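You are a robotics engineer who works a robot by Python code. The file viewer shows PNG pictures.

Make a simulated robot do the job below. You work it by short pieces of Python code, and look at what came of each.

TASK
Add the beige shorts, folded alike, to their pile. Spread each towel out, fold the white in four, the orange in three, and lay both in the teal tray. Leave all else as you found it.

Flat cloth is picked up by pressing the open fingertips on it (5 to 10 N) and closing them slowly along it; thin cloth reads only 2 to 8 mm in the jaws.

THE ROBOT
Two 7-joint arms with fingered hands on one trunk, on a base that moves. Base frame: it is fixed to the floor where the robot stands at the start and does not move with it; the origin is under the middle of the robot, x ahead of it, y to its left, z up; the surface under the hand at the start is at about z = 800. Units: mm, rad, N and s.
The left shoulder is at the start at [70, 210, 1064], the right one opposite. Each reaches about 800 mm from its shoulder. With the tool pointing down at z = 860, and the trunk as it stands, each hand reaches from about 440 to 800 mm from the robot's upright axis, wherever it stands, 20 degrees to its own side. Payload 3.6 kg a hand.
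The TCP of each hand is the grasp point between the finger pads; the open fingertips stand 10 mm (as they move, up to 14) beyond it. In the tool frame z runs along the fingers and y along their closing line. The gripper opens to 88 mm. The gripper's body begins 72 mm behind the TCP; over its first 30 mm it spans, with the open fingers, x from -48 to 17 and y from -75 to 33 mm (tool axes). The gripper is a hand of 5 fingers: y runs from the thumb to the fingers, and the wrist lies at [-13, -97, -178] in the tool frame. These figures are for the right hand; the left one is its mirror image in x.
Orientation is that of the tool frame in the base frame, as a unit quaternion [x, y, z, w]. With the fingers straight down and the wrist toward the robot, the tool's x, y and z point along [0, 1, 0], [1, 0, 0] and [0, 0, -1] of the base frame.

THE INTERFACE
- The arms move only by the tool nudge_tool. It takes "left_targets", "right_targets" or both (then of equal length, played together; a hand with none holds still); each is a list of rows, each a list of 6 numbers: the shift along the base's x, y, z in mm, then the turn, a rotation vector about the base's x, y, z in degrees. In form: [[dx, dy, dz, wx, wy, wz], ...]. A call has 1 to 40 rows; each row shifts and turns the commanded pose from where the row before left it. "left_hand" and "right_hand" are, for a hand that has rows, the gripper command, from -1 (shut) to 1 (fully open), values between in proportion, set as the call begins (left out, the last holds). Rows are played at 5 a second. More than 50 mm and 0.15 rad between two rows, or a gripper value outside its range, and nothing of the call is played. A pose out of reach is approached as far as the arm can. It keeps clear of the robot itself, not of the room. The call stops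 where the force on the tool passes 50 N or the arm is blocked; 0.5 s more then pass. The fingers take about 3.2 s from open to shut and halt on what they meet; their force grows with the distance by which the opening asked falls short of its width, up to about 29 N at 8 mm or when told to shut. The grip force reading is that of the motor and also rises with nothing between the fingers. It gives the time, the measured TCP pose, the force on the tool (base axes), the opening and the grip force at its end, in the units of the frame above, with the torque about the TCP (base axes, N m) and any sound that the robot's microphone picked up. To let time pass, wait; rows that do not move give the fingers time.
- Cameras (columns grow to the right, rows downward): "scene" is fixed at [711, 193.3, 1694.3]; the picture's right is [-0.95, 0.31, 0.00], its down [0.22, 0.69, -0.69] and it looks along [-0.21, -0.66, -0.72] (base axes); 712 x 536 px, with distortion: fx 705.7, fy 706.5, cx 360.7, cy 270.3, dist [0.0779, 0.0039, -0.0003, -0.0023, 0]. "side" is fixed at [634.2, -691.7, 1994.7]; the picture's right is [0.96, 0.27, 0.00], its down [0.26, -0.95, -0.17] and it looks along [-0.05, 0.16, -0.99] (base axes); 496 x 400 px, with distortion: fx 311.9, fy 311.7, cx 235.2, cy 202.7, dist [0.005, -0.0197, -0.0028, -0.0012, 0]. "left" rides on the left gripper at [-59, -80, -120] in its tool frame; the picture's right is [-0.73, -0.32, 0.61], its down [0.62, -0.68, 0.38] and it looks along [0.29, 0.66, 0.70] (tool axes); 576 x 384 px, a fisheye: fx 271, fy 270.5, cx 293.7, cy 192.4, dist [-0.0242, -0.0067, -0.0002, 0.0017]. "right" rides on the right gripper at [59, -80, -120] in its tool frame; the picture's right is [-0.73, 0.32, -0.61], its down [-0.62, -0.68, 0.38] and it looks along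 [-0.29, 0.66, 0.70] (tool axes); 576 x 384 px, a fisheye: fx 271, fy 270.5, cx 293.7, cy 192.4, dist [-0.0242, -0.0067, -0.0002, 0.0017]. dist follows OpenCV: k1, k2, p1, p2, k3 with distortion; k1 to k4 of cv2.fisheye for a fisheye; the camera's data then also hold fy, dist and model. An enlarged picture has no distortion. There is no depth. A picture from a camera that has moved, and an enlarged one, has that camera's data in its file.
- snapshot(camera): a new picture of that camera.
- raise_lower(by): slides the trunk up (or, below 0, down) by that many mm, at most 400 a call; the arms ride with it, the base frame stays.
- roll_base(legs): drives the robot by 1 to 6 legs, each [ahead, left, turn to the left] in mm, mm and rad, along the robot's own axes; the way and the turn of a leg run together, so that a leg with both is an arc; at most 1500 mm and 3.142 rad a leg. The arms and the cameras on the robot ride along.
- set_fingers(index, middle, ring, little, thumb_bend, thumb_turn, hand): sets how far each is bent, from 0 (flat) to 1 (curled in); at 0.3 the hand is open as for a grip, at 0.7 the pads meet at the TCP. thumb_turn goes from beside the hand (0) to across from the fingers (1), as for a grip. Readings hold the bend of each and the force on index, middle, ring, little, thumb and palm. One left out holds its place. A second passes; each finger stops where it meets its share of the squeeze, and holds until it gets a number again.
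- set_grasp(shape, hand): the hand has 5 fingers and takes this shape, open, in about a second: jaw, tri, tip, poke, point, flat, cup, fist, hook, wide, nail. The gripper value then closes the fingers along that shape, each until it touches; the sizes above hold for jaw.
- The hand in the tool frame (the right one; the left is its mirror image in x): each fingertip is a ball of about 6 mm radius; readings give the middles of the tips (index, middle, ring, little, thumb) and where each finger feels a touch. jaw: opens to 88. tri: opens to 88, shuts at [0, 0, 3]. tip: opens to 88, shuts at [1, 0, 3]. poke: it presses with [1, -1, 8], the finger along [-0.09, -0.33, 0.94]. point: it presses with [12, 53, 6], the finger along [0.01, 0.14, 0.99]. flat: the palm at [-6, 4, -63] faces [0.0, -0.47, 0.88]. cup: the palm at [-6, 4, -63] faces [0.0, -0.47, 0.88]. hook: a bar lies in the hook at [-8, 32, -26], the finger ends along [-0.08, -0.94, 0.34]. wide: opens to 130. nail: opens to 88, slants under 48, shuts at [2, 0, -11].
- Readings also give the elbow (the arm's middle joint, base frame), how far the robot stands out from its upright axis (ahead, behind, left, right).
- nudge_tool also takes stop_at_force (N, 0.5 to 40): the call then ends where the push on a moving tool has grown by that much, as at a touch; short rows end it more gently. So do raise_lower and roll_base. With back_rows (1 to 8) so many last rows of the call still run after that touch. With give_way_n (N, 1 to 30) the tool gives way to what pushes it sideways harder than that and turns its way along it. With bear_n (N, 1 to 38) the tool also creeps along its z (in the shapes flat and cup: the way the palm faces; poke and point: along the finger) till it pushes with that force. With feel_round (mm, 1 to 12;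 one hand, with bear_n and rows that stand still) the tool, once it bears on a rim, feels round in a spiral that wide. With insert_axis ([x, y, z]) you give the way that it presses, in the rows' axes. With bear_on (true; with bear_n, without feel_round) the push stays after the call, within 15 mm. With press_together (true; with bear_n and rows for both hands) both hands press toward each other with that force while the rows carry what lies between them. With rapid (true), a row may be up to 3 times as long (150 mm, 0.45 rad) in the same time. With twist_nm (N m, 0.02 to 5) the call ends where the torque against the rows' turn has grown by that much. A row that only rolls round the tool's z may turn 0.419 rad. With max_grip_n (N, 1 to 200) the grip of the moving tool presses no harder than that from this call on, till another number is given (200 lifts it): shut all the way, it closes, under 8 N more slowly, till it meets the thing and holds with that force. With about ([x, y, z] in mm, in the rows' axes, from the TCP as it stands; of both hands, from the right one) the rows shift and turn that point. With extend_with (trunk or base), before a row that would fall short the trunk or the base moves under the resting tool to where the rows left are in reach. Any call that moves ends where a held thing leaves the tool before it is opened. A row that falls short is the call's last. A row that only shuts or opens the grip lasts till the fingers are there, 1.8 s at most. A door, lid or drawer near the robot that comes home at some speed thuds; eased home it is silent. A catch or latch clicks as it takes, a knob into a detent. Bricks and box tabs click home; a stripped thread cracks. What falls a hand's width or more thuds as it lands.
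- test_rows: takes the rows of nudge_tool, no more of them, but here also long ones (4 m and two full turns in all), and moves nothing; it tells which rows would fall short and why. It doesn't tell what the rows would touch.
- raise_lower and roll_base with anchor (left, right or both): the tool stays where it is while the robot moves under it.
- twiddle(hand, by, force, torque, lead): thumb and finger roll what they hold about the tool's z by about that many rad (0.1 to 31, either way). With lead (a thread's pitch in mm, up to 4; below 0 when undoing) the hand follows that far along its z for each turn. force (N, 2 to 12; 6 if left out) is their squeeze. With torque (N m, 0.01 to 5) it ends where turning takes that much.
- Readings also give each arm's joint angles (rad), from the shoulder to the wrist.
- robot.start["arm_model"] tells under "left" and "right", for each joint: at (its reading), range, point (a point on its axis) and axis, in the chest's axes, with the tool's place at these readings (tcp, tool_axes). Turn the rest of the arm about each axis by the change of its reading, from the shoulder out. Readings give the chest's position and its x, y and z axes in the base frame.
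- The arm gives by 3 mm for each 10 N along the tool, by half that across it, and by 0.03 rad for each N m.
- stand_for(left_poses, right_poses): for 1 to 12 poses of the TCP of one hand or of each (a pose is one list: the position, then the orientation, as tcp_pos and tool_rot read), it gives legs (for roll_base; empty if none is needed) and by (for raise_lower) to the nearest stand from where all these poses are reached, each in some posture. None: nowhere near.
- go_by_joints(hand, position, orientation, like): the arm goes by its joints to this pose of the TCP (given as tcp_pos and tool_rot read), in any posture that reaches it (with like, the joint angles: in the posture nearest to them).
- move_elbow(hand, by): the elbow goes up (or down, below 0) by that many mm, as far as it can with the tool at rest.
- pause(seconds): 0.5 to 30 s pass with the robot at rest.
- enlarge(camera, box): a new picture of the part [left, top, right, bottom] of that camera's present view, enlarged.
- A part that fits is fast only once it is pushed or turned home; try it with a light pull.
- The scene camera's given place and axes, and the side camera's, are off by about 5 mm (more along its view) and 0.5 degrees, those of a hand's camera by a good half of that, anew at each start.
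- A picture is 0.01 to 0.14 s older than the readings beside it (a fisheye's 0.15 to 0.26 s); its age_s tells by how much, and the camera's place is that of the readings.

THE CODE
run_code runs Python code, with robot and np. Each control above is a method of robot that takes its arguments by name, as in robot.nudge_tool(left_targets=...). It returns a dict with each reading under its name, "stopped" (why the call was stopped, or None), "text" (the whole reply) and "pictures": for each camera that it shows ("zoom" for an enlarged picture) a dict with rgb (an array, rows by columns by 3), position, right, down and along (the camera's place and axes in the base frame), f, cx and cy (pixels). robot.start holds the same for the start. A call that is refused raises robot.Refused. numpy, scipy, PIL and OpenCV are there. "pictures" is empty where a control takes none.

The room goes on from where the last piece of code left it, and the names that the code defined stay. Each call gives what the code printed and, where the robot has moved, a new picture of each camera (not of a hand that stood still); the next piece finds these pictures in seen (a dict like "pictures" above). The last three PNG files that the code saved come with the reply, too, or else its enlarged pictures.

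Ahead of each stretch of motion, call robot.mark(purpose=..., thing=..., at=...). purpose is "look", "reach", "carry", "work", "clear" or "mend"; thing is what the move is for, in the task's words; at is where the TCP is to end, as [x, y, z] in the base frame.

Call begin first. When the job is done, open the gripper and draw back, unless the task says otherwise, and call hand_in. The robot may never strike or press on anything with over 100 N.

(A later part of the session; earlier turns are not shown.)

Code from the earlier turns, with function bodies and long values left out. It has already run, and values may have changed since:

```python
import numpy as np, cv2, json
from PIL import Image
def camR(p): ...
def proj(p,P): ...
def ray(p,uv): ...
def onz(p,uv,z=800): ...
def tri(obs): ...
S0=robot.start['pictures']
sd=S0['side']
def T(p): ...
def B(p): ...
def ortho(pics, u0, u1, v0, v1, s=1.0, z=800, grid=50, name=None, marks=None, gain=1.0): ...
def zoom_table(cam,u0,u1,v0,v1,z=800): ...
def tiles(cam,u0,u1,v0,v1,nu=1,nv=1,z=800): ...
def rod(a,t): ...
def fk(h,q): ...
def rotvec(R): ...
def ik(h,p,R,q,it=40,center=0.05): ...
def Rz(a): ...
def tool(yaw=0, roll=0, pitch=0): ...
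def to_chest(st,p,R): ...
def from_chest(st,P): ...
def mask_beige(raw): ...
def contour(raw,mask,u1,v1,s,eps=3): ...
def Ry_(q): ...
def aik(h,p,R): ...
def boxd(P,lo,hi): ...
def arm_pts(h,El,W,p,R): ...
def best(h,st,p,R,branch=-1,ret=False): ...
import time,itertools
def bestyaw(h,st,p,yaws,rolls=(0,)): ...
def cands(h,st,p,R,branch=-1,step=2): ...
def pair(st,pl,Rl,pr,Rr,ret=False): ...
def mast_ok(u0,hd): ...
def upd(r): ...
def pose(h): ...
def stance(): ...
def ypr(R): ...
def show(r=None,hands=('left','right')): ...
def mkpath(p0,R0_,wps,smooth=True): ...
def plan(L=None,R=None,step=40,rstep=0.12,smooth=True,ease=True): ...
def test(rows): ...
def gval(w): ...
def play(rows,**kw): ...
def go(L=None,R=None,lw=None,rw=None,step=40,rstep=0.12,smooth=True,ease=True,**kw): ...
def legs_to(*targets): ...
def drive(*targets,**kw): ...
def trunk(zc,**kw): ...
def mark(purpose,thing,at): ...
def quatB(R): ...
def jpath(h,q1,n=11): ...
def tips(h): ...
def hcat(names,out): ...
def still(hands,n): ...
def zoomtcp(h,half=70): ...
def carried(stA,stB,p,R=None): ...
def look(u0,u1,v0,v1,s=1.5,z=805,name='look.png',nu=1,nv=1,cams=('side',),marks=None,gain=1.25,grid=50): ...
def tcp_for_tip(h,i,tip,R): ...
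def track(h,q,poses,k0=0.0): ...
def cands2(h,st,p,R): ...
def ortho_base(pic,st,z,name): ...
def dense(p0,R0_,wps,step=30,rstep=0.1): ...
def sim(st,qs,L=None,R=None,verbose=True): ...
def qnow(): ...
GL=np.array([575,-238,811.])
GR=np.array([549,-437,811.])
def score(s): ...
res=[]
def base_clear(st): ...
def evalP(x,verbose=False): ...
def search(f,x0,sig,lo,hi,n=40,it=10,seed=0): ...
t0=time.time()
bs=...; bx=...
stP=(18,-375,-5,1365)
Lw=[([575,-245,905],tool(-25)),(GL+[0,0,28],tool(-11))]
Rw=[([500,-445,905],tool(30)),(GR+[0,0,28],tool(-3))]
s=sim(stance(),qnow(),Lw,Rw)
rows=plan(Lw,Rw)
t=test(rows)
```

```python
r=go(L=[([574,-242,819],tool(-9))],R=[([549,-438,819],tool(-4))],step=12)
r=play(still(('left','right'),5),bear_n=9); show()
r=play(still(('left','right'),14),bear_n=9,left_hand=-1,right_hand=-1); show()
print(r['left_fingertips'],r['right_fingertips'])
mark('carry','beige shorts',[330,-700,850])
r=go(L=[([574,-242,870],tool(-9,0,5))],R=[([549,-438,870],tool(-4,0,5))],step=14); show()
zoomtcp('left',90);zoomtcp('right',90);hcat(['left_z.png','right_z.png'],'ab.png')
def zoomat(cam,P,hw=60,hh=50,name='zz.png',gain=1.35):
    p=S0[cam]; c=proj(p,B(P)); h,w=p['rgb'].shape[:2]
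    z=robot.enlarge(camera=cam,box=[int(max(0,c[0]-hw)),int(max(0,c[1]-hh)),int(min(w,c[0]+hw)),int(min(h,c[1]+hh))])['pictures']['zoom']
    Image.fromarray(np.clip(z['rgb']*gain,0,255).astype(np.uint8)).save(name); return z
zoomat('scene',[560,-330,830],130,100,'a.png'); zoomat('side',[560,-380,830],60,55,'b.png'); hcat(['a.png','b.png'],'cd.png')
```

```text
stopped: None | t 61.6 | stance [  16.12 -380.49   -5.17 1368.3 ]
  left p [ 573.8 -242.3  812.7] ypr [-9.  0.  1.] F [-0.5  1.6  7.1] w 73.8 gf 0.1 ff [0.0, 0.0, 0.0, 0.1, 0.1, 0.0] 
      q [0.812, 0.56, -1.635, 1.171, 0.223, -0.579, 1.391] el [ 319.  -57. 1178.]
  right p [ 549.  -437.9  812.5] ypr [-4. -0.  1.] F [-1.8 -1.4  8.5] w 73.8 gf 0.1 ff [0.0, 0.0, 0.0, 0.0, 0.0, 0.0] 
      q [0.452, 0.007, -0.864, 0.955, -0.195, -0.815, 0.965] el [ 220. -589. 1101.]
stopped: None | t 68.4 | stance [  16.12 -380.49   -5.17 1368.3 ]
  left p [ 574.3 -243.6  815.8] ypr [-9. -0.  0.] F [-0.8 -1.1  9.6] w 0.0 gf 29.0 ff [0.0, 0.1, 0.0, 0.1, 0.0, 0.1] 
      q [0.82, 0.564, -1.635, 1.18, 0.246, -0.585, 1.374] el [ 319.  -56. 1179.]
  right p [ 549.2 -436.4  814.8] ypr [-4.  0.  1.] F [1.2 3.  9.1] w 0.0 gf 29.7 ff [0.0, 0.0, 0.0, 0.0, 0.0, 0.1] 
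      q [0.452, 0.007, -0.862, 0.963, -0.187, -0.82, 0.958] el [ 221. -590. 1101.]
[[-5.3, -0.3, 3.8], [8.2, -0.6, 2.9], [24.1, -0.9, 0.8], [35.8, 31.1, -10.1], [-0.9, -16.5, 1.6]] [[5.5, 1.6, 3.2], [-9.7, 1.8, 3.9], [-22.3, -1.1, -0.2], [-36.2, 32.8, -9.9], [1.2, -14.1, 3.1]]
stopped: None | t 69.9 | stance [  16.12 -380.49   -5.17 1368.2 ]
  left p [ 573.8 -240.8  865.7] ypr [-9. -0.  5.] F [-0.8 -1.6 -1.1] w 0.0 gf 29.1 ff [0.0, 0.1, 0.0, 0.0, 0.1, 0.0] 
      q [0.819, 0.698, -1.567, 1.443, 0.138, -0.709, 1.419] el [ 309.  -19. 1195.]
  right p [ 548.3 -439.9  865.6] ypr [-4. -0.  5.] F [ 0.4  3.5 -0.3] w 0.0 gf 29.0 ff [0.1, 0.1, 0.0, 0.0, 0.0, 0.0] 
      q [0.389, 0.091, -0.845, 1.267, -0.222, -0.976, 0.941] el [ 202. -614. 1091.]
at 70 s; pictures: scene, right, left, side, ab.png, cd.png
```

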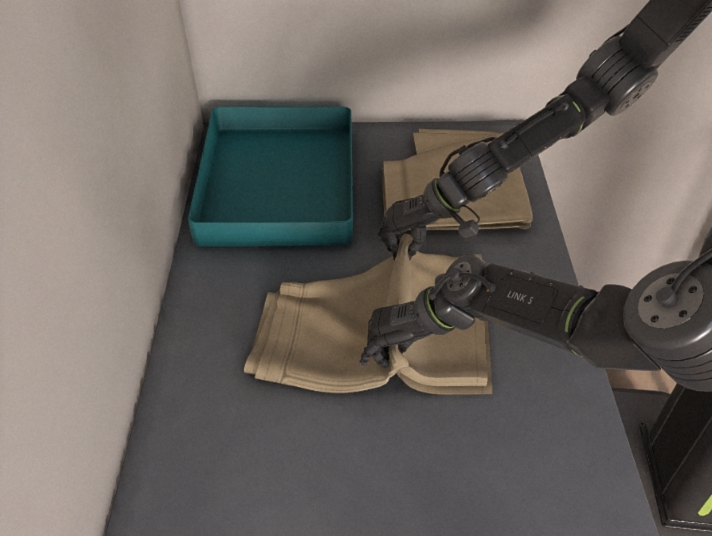

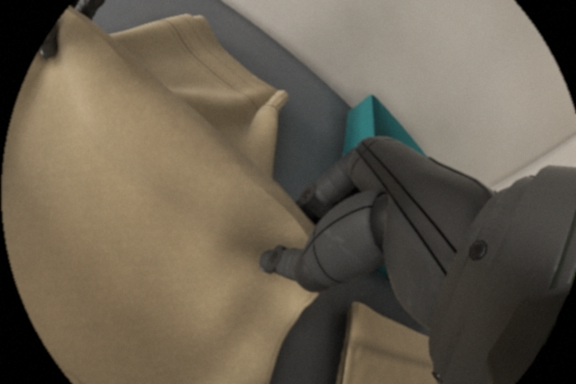

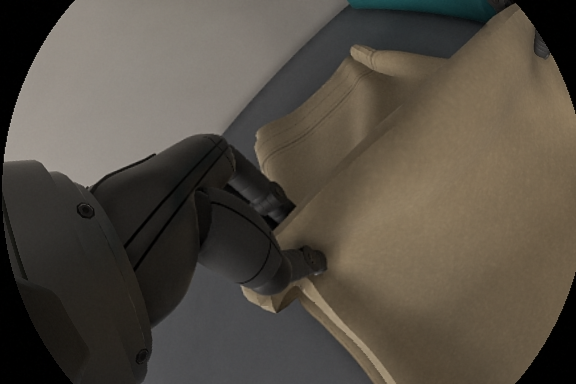

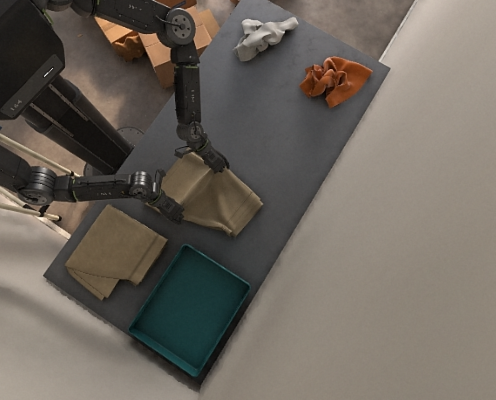

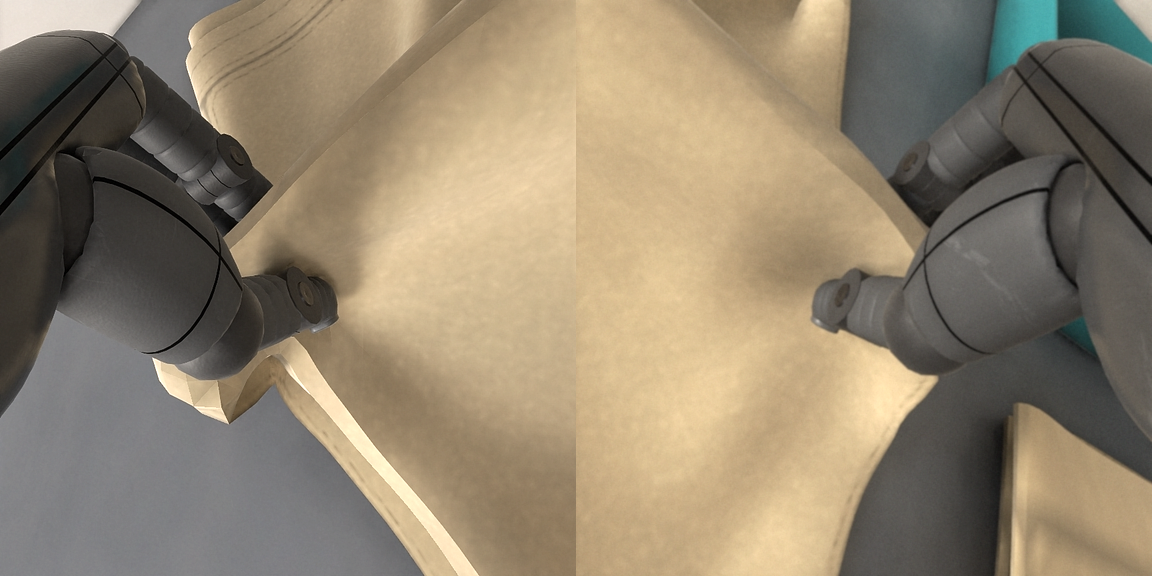

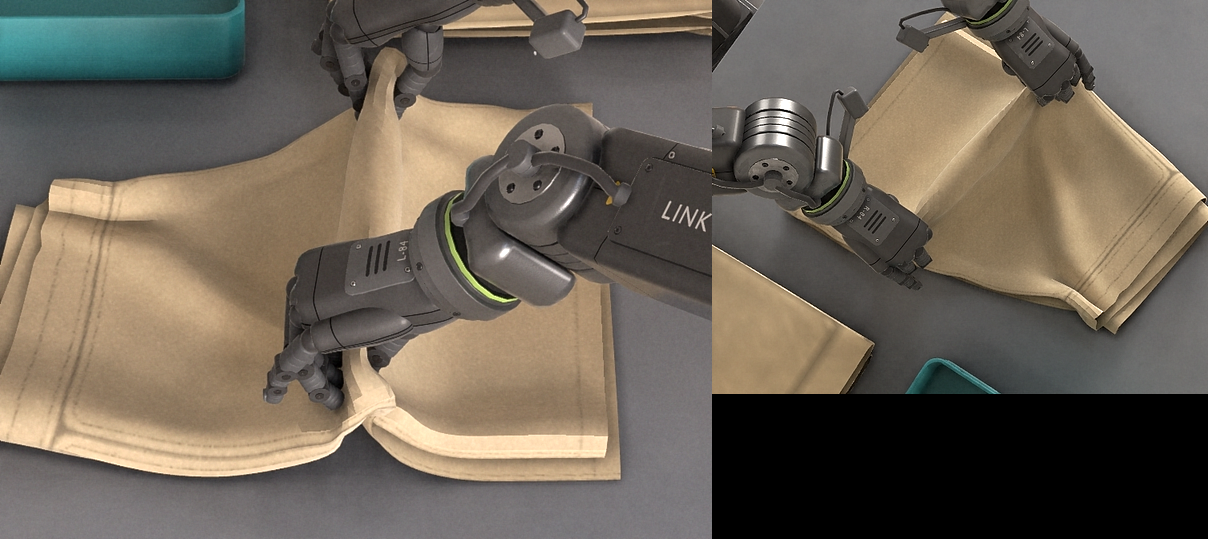

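```python
Lw=[([572,-255,980],tool(-10,0,28)),([580,-330,1085],tool(-12,0,50)),([592,-609,1090],tool(-18,0,50))]
Rw=[([552,-449,980],tool(-4,0,28)),([570,-524,1085],tool(-3,0,50)),([592,-803,1090],tool(-2,0,50))]
Lw2=[([560,-609,1050],tool(-18,0,48)),([440,-609,940],tool(-20,0,36)),([345,-609,850],tool(-22,0,24))]
Rw2=[([560,-803,1050],tool(-2,0,48)),([440,-803,940],tool(-2,0,36)),([345,-803,850],tool(-3,0,24))]
s=sim(stance(),qnow(),Lw+Lw2,Rw+Rw2)
t=test(plan(Lw+Lw2,Rw+Rw2))
if 'fall short' not in t and s['right']['vmin']>-830:
    r=go(Lw,Rw,step=26); show()
    zoomat('scene',[590,-700,940],140,130,'a.png'); zoomat('side',[560,-700,940],70,65,'b.png'); hcat(['a.png','b.png'],'cd.png')
```

```text
left {'err': 0.0, 'mg': 0.22, 'j': 2, 'q4min': 1.07, 'chest': 90, 'vmin': -537, 'vmax': 21, 'zmin': 973, 'el': [192.0, -268.0, 1088.0], 'q': [0.33, -0.18, -1.6, 1.07, -0.79, -1.1, 1.68]}
   right {'err': 0.0, 'mg': 0.41, 'j': 6, 'q4min': 1.33, 'chest': 125, 'vmin': -823, 'vmax': -444, 'zmin': 973, 'el': [-54.0, -757.0, 1136.0], 'q': [-0.54, 0.59, 0.05, 1.57, -0.91, 0.07, 1.49]}
   gap 41
26 rows: left hand would fall short: row 25, 26 (row 25: the arm would meet the robot's body; short by 24.0 mm and 0.035 rad; the last pose is in reach with the trunk moved by -500.0 mm; with extend_with the robot looks for a place from which the rows are in reach)
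at 70 s; pictures: scene, side
```

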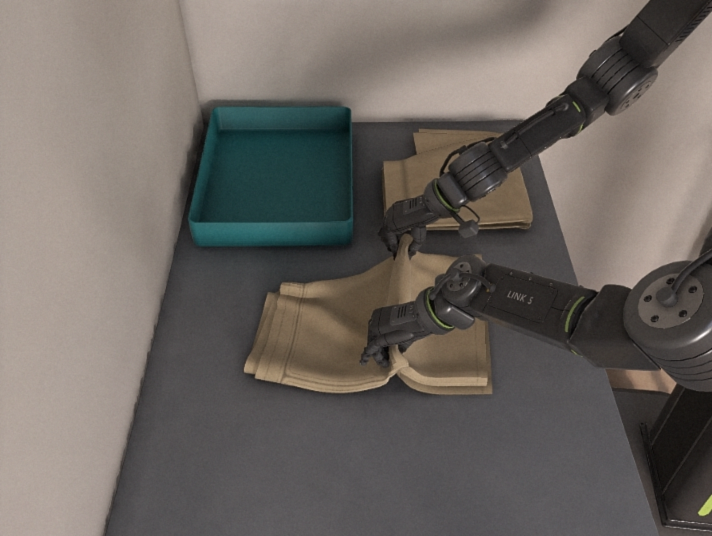

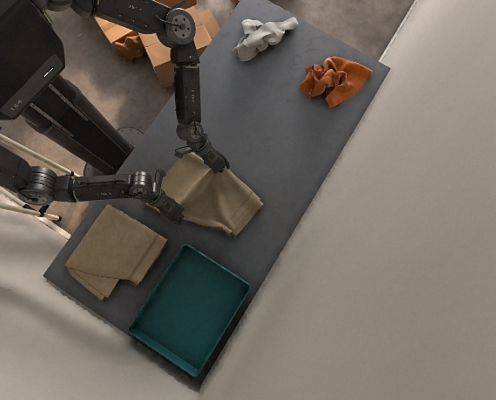

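```python
for yl,pe,rl in ((-30,24,0),(-22,12,0),(-30,15,0),(-22,24,-15),(-35,24,-10),(-12,24,-20)):
    Lw2=[([560,-609,1050],tool(-18,0,48)),([440,-609,940],tool((yl-18)/2,rl/2,(48+pe)/2)),([335,-609,848],tool(yl,rl,pe))]
    Rw2=[([560,-803,1050],tool(-2,0,48)),([440,-803,940],tool(-2,0,36)),([335,-803,848],tool(-3,0,24))]
    s=sim(stance(),qnow(),Lw+Lw2,Rw+Rw2,verbose=False); print(yl,pe,rl,np.round(s['left']['q'],2),s['left']['el'])
    t=test(plan(Lw+Lw2,Rw+Rw2))
```

```text
-30 24 0 [ 0.36 -0.11 -1.64  1.15 -0.77 -1.01  1.63] [ 202. -248. 1085.]
26 rows: every row is in reach
-22 12 0 [ 0.35 -0.18 -1.53  1.14 -0.52 -1.12  1.46] [ 198. -270. 1091.]
26 rows: left hand would fall short: row 25, 26 (row 25: the arm would meet the robot's body; short by 12.0 mm and 0.035 rad; the last pose is in reach with the trunk moved by -400.0 mm; with extend_with the robot looks for a place from which the rows are in reach)
-30 15 0 [ 0.39 -0.12 -1.59  1.2  -0.53 -1.02  1.44] [ 211. -252. 1089.]
26 rows: every row is in reach
-22 24 -15 [ 0.32 -0.09 -1.59  1.16 -0.85 -0.97  1.93] [ 192. -240. 1080.]
26 rows: every row is in reach
-35 24 -10 [ 0.39 -0.02 -1.63  1.22 -0.77 -0.82  1.76] [ 216. -221. 1085.]
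26 rows: every row is in reach
-12 24 -20 [ 0.27 -0.15 -1.55  1.08 -0.92 -1.06  2.09] [ 176. -256. 1080.]
26 rows: left hand would fall short: row 25 (row 25: the arm would meet the robot's body; short by 33.0 mm and 0.07 rad; the last pose is in reach with the trunk moved by -50.0 mm; with extend_with the robot looks for a place from which the rows are in reach)
at 70 s; pictures: scene, side
```

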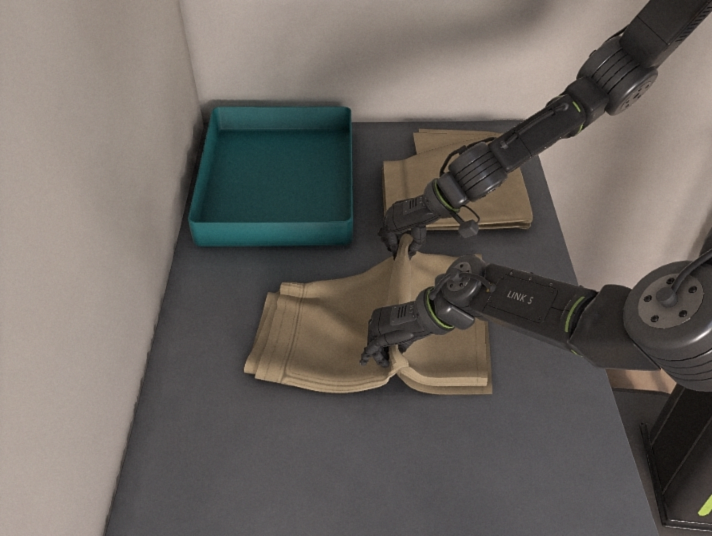

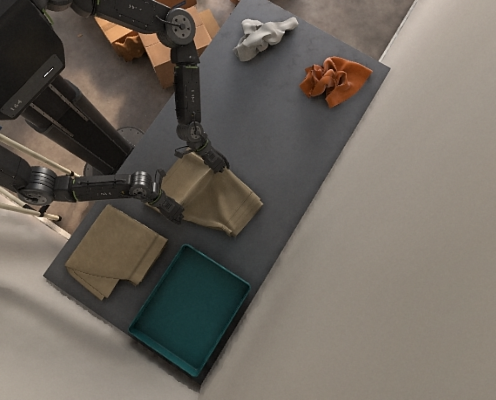

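```python
r=go(Lw,Rw,step=26); show()
zoomat('scene',[590,-700,940],140,130,'a.png'); zoomat('side',[560,-700,940],70,65,'b.png'); hcat(['a.png','b.png'],'cd.png')
```

```text
stopped: None | t 76.1 | stance [  16.12 -380.49   -5.17 1367.3 ]
  left p [ 592.  -609.2 1089.8] ypr [-18.   0.  50.] F [-0.8  1.1 -3.1] w 0.0 gf 29.3 ff [0.1, 0.0, 0.0, 0.0, 0.0, 0.0] 
      q [0.904, -0.084, -1.508, 1.239, -0.656, -1.121, 1.66] el [ 341. -253. 1181.]
  right p [ 591.6 -803.3 1090.2] ypr [-2.  0. 50.] F [-1.6  4.  -0.1] w 0.0 gf 28.8 ff [0.0, 0.1, 0.0, 0.0, 0.1, 0.0] 
      q [0.127, 0.871, -0.304, 1.639, -0.77, -0.194, 1.653] el [ 100. -828. 1169.]
at 76 s; pictures: scene, right, left, side, cd.png
```

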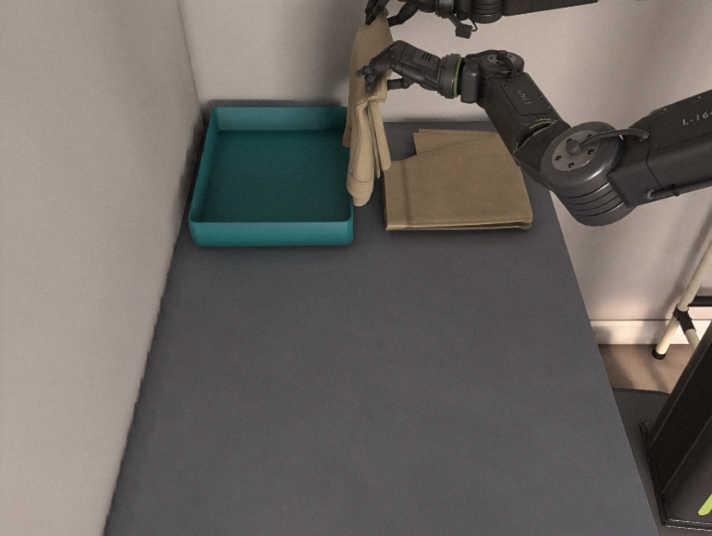

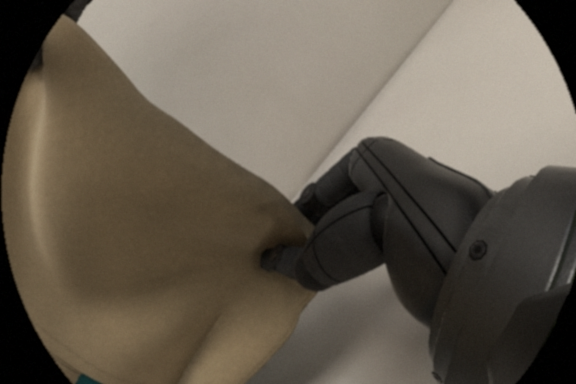

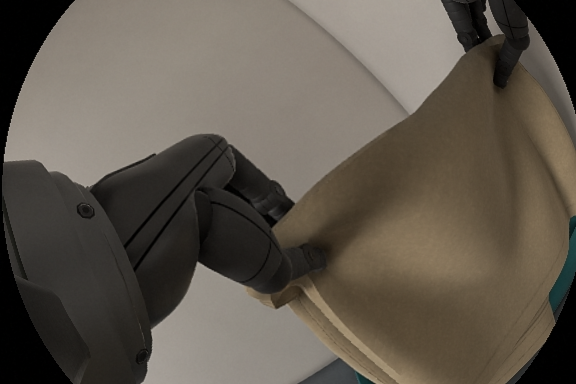

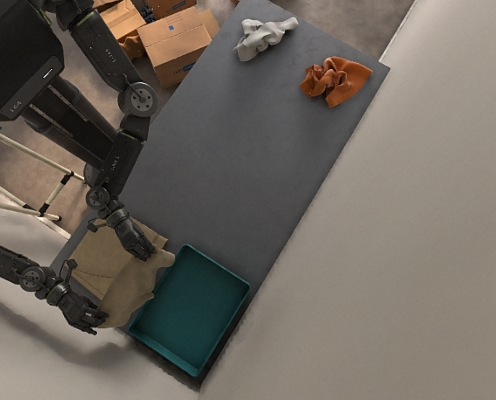

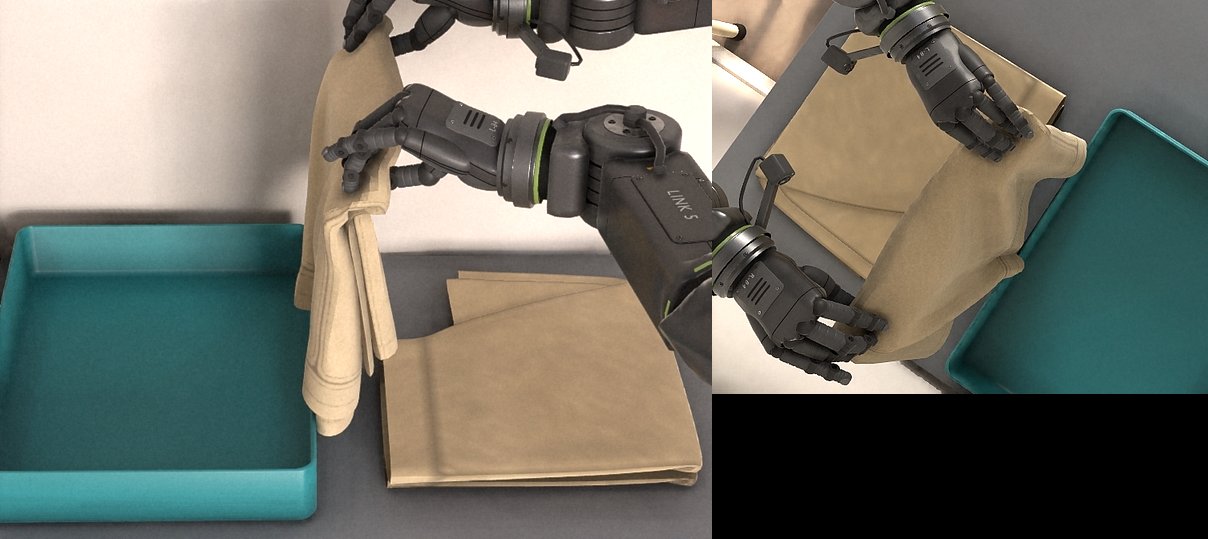

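```python
Lw2=[([558,-609,1068],tool(-18,0,46)),([455,-609,965],tool(-22,-4,34)),([385,-609,890],tool(-26,-9,26))]
Rw2=[([558,-802,1068],tool(-2,0,46)),([455,-802,965],tool(-2,0,34)),([385,-802,890],tool(-3,0,26))]
s=sim(stance(),qnow(),Lw2,Rw2); t=test(plan(Lw2,Rw2))
if 'fall short' not in t and s['right']['vmin']>-845:
    r=go(Lw2,Rw2,step=18); show()
    look(250,650,-920,-500,1.5,z=830,cams=('side','scene'))
    zoomat('scene',[470,-680,850],100,80,'cd.png');
```

```text
left {'err': 0.0, 'mg': 0.25, 'j': 6, 'q4min': 1.24, 'chest': 94, 'vmin': -537, 'vmax': -232, 'zmin': 1004, 'el': [245.0, -232.0, 1100.0], 'q': [0.51, -0.05, -1.65, 1.28, -0.64, -1.02, 1.76]}
   right {'err': 0.0, 'mg': 0.67, 'j': 1, 'q4min': 1.65, 'chest': 235, 'vmin': -839, 'vmax': -802, 'zmin': 1007, 'el': [-30.0, -802.0, 1161.0], 'q': [-0.48, 0.78, -0.09, 1.67, -0.89, -0.1, 1.65]}
   gap 67
9 rows: every row is in reach
stopped: None | t 80.7 | stance [  16.12 -380.49   -5.17 1367.4 ]
  left p [ 384.6 -608.5  890.3] ypr [-26.  -9.  26.] F [ 0.7  1.2 -0.3] w 0.0 gf 29.3 ff [0.0, 0.0, 0.0, 0.0, 0.0, 0.1] 
      q [0.476, -0.033, -1.62, 1.306, -0.677, -1.021, 1.742] el [ 242. -228. 1095.]
  right p [ 384.9 -801.3  890.8] ypr [-3.  0. 26.] F [-0.6  1.1  0.3] w 0.0 gf 28.9 ff [0.1, 0.0, 0.0, 0.0, 0.0, 0.1] 
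      q [-0.504, 0.775, -0.077, 1.684, -0.955, -0.093, 1.7] el [ -32. -799. 1160.]
at 81 s; pictures: scene, right, left, side, look.png, cd.png
```

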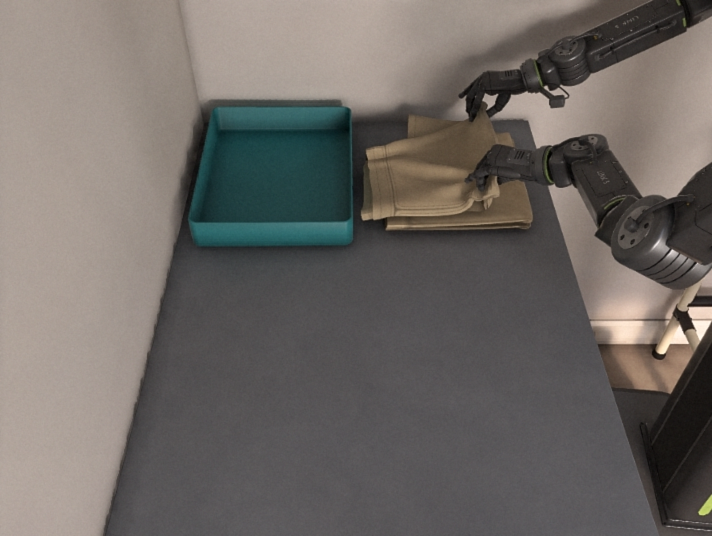

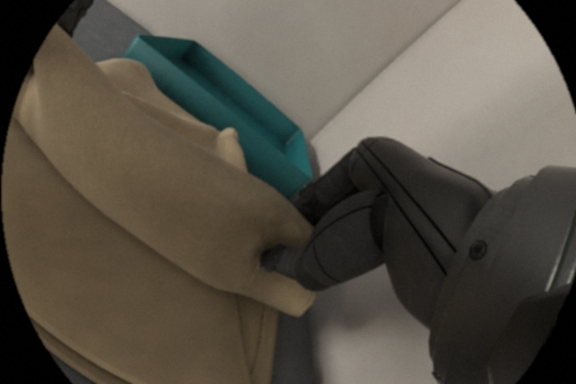

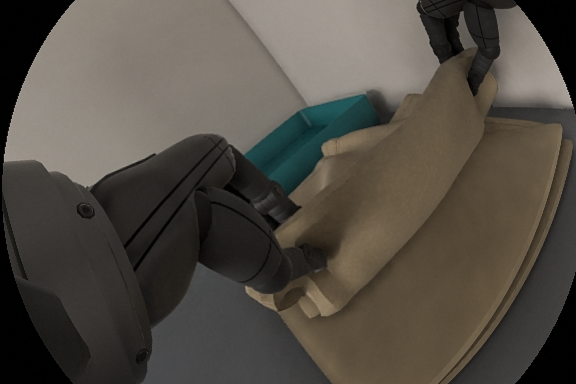

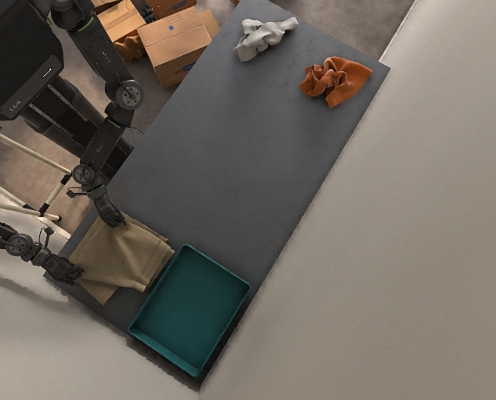

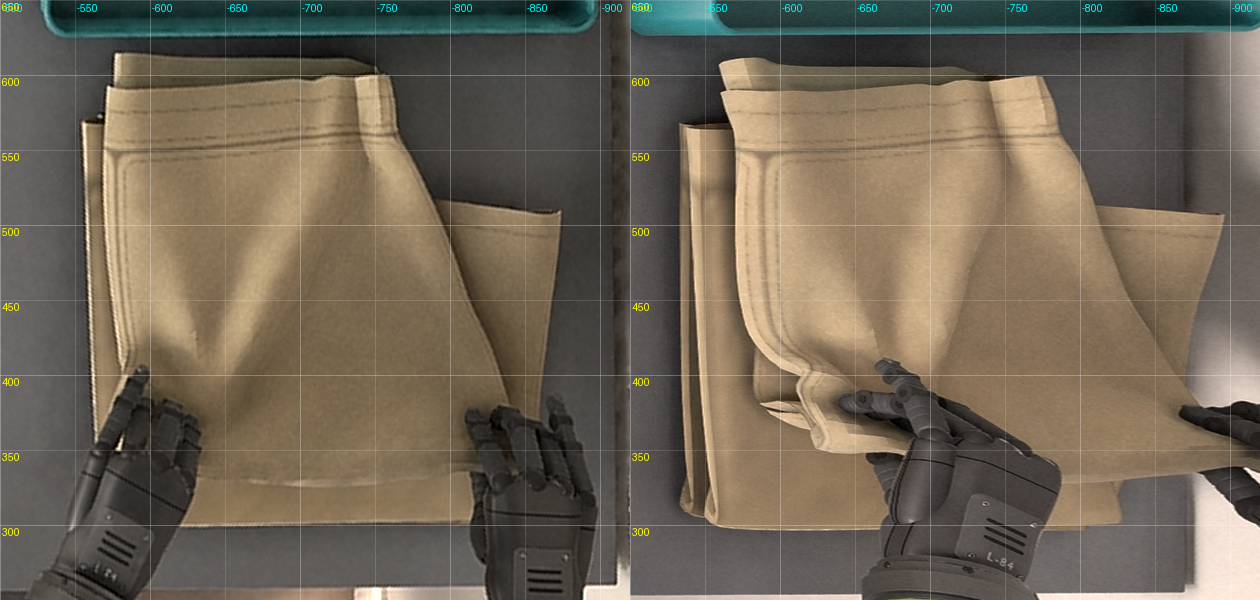

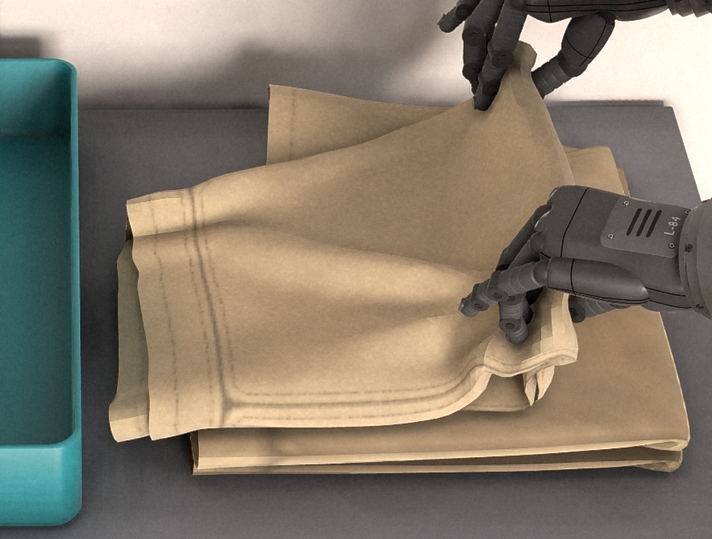

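```python
Lw2=[([358,-597,868],tool(-26,-9,26)),([336,-596,851],tool(-27,-9,26))]
Rw2=[([358,-790,868],tool(-3,0,26)),([334,-789,851],tool(-3,0,26))]
t=test(plan(Lw2,Rw2,step=12))
if 'fall short' not in t:
    r=go(Lw2,Rw2,step=12); show()
    look(250,650,-920,-500,1.5,z=830,cams=('side','scene'))
    zoomat('scene',[440,-680,850],100,80,'cd.png');
```

```text
7 rows: every row is in reach
stopped: None | t 82.7 | stance [  16.22 -380.46   -5.17 1367.6 ]
  left p [ 337.5 -595.5  854.4] ypr [-27.  -9.  26.] F [5.  0.2 7.5] w 0.0 gf 28.7 ff [0.0, 0.0, 0.0, 0.0, 0.1, 0.0] 
      q [0.374, -0.024, -1.674, 1.253, -0.824, -1.023, 1.84] el [ 212. -223. 1082.]
  right p [ 334.6 -789.2  852.8] ypr [-3.  0. 26.] F [2.8 2.4 4.2] w 0.0 gf 28.7 ff [0.0, 0.0, 0.0, 0.1, 0.0, 0.1] 
      q [-0.586, 0.457, 0.157, 1.62, -1.075, 0.154, 1.525] el [ -71. -722. 1124.]
at 84 s; pictures: scene, right, left, side, look.png, cd.png
```

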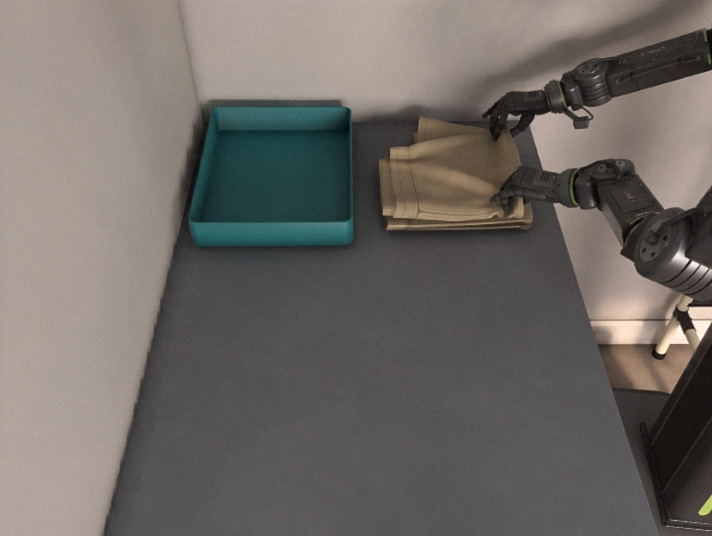

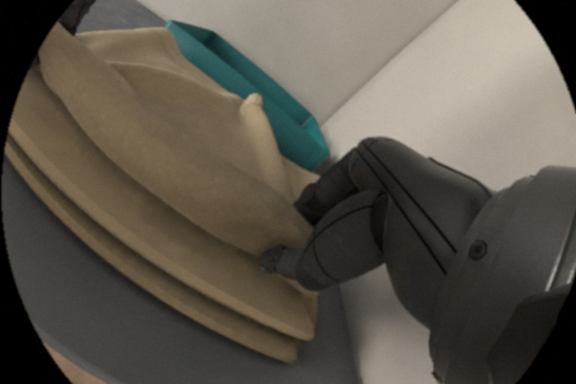

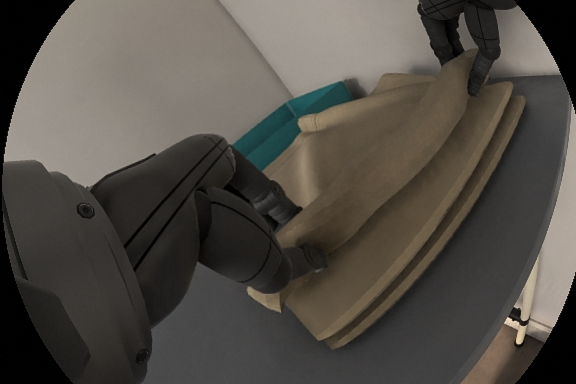

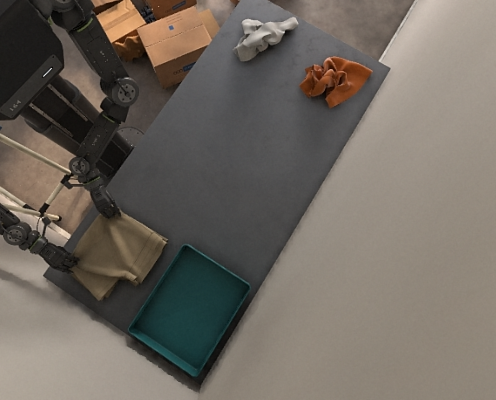

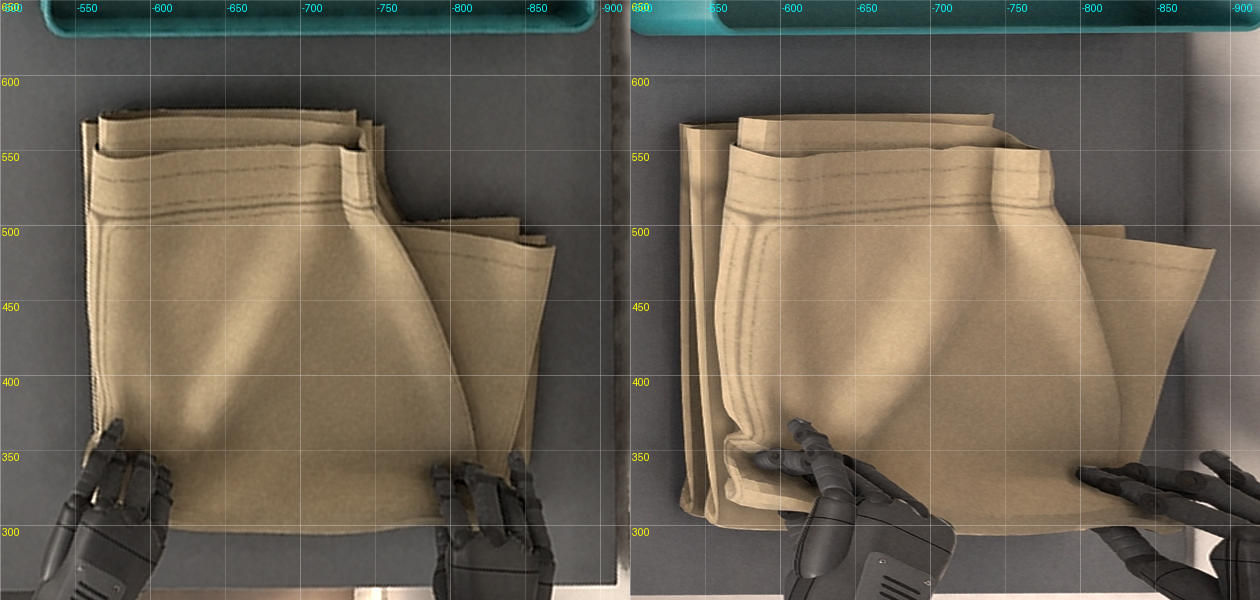

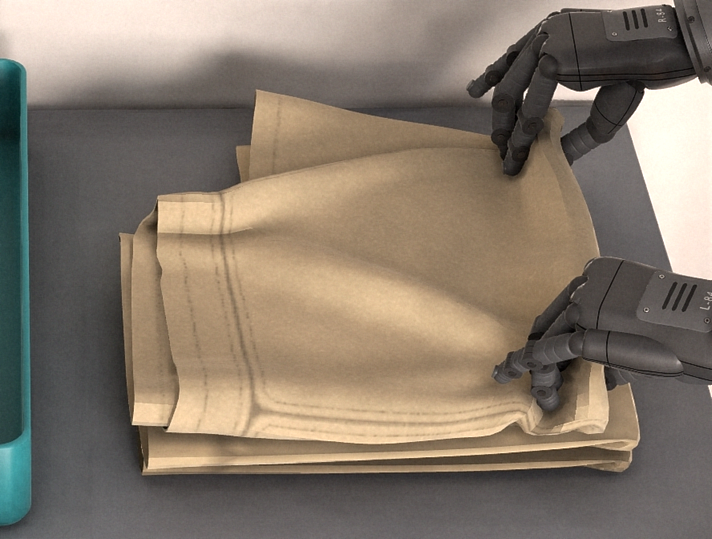

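```python
mark('clear','beige shorts',[335,-700,900])
Lw2=[([336,-596,862],tool(-27,-8,22)),([332,-596,868],tool(-28,-7,18))]
Rw2=[([334,-789,861],tool(-3,0,22)),([329,-789,868],tool(-3,0,18))]
rows=plan(Lw2,Rw2,step=3,rstep=0.015,ease=False); t=test(rows)
if 'fall short' not in t:
    r=play(rows,left_hand=1,right_hand=1); show(); print(r['left_fingertips'],r['right_fingertips'])
    zoomat('scene',[440,-680,850],100,80,'cd.png');
```

```text
11 rows: every row is in reach
stopped: None | t 86.6 | stance [  16.12 -380.49   -5.17 1367.3 ]
  left p [ 330.3 -596.8  864.5] ypr [-28.  -7.  18.] F [-0.4 -0.8 -0.5] w 86.0 gf 0.0 ff [0.0, 0.1, 0.0, 0.1, 0.0, 0.1] 
      q [0.417, -0.009, -1.646, 1.375, -0.557, -1.054, 1.613] el [ 227. -219. 1086.]
  right p [ 327.8 -789.1  865.1] ypr [-3. -0. 17.] F [0.  1.6 1. ] w 80.2 gf 0.1 ff [0.0, 0.0, 0.1, 0.0, 0.0, 0.0] 
      q [-0.613, 0.925, -0.202, 1.763, -0.805, -0.248, 1.682] el [ -39. -828. 1196.]
[[-4.9, 50.5, 1.8], [8.7, 49.7, 3.4], [22.6, 50.9, 1.1], [36.3, 48.5, -15.3], [0.4, -51.2, 0.8]] [[4.8, 49.7, 2.2], [-9.1, 50.2, 4.8], [-23.5, 49.8, 0.6], [-35.8, 48.4, -15.6], [0.3, -49.3, 1.1]]
at 87 s; pictures: scene, right, left, side, cd.png
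```

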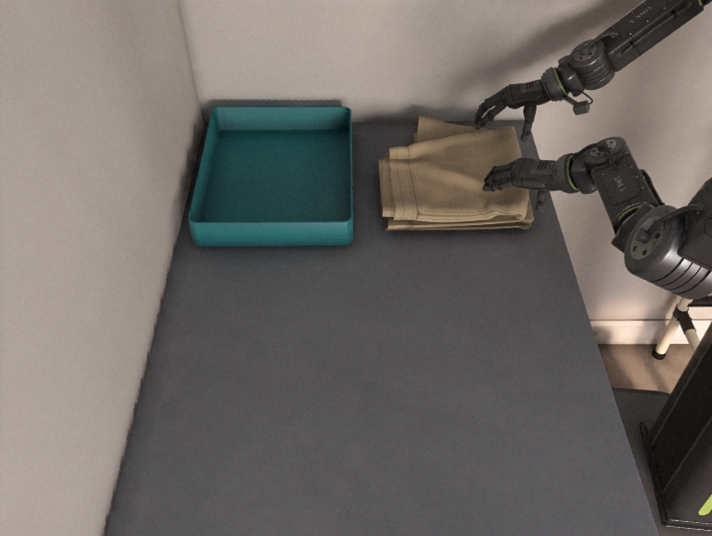

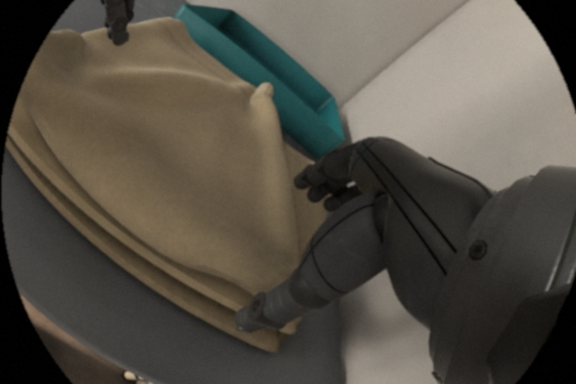

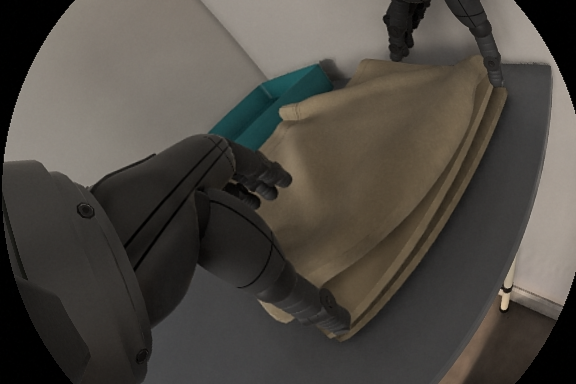

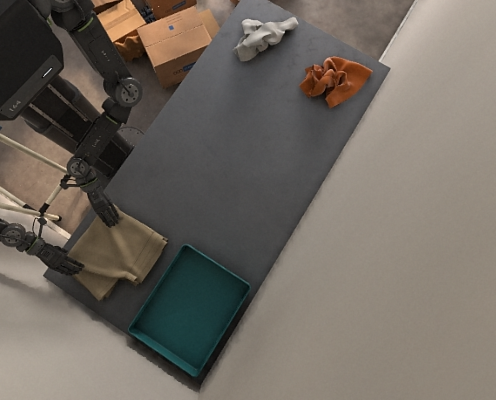

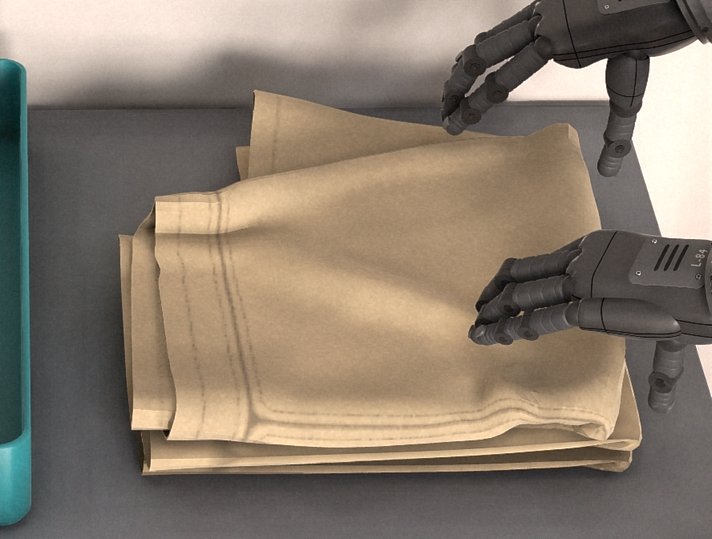

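```python
zoomat('scene',[530,-735,860],30,25,'a.png'); zoomat('side',[530,-735,860],20,20,'b.png')
for h,n in (('left','c.png'),('right','d.png')):
    c=proj(seen[h],B([530,-738,865])); z=robot.enlarge(camera=h,box=[int(c[0]-40),int(c[1]-35),int(c[0]+40),int(c[1]+35)])['pictures']['zoom']; Image.fromarray(np.clip(z['rgb']*1.4,0,255).astype(np.uint8)).save(n)
hcat(['a.png','b.png'],'ab.png');hcat(['c.png','d.png'],'cd.png')
X,e=tri([(seen['left'],(281,108)),(seen['right'],(266,85))]); print(T(X),e)
```

```text
[ 537.62 -724.73  867.13] [3.565635782774812, 3.565635782774843]
at 89 s; pictures: ab.png, cd.png
```

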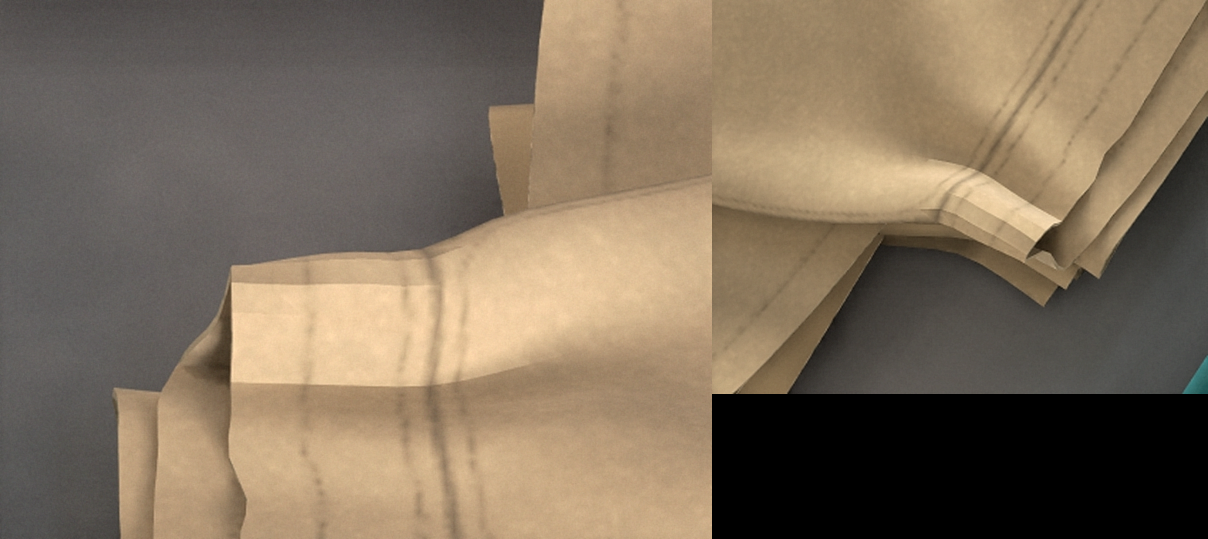

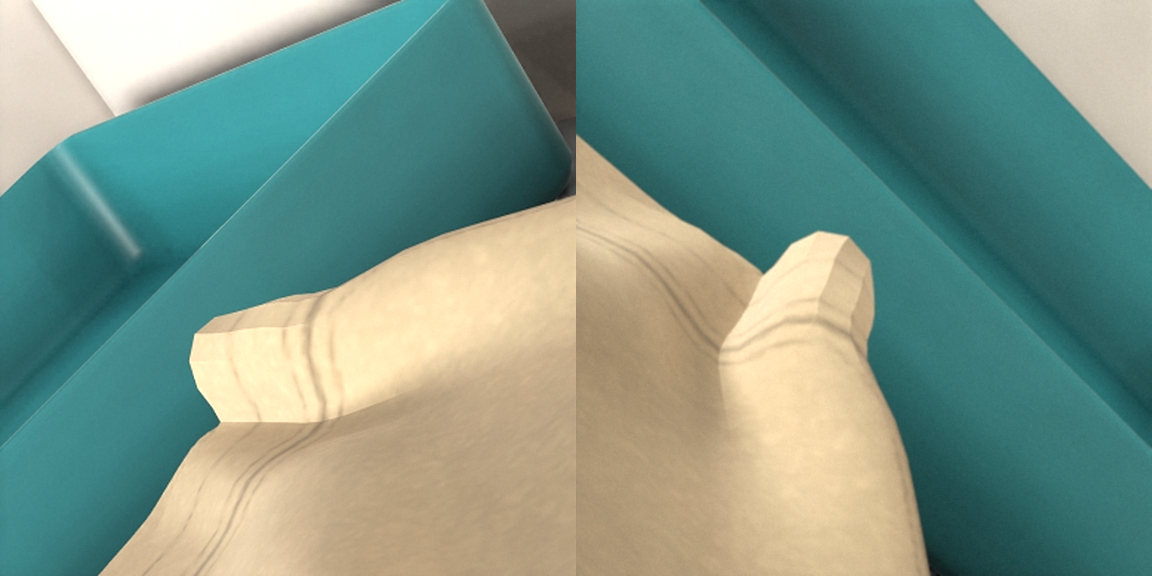

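```python
def big(cam,P,hw,name,scale=2.0,gain=1.2,hh=None):
    p=robot.snapshot(camera=cam)['pictures'][cam]; c=proj(p,B(P)); h,w=p['rgb'].shape[:2]; hh=hh or hw
    z=robot.enlarge(camera=cam,box=[int(max(0,c[0]-hw)),int(max(0,c[1]-hh)),int(min(w,c[0]+hw)),int(min(h,c[1]+hh))])['pictures']['zoom']
    im=Image.fromarray(np.clip(z['rgb']*gain,0,255).astype(np.uint8)); im.resize((int(im.width*scale),int(im.height*scale)),Image.LANCZOS).save(name); return z
zw=zoom_table('side',280,560,200,545,810); zo=zoom_table('side',610,900,215,510,810)
ortho([sd,zw],260,560,190,550,3.2,z=805,name='white.png',gain=1.05)
ortho([sd,zo],610,910,200,530,3.2,z=805,name='orange.png',gain=1.2);
```

```text
at 91 s; pictures: white.png, orange.png
```

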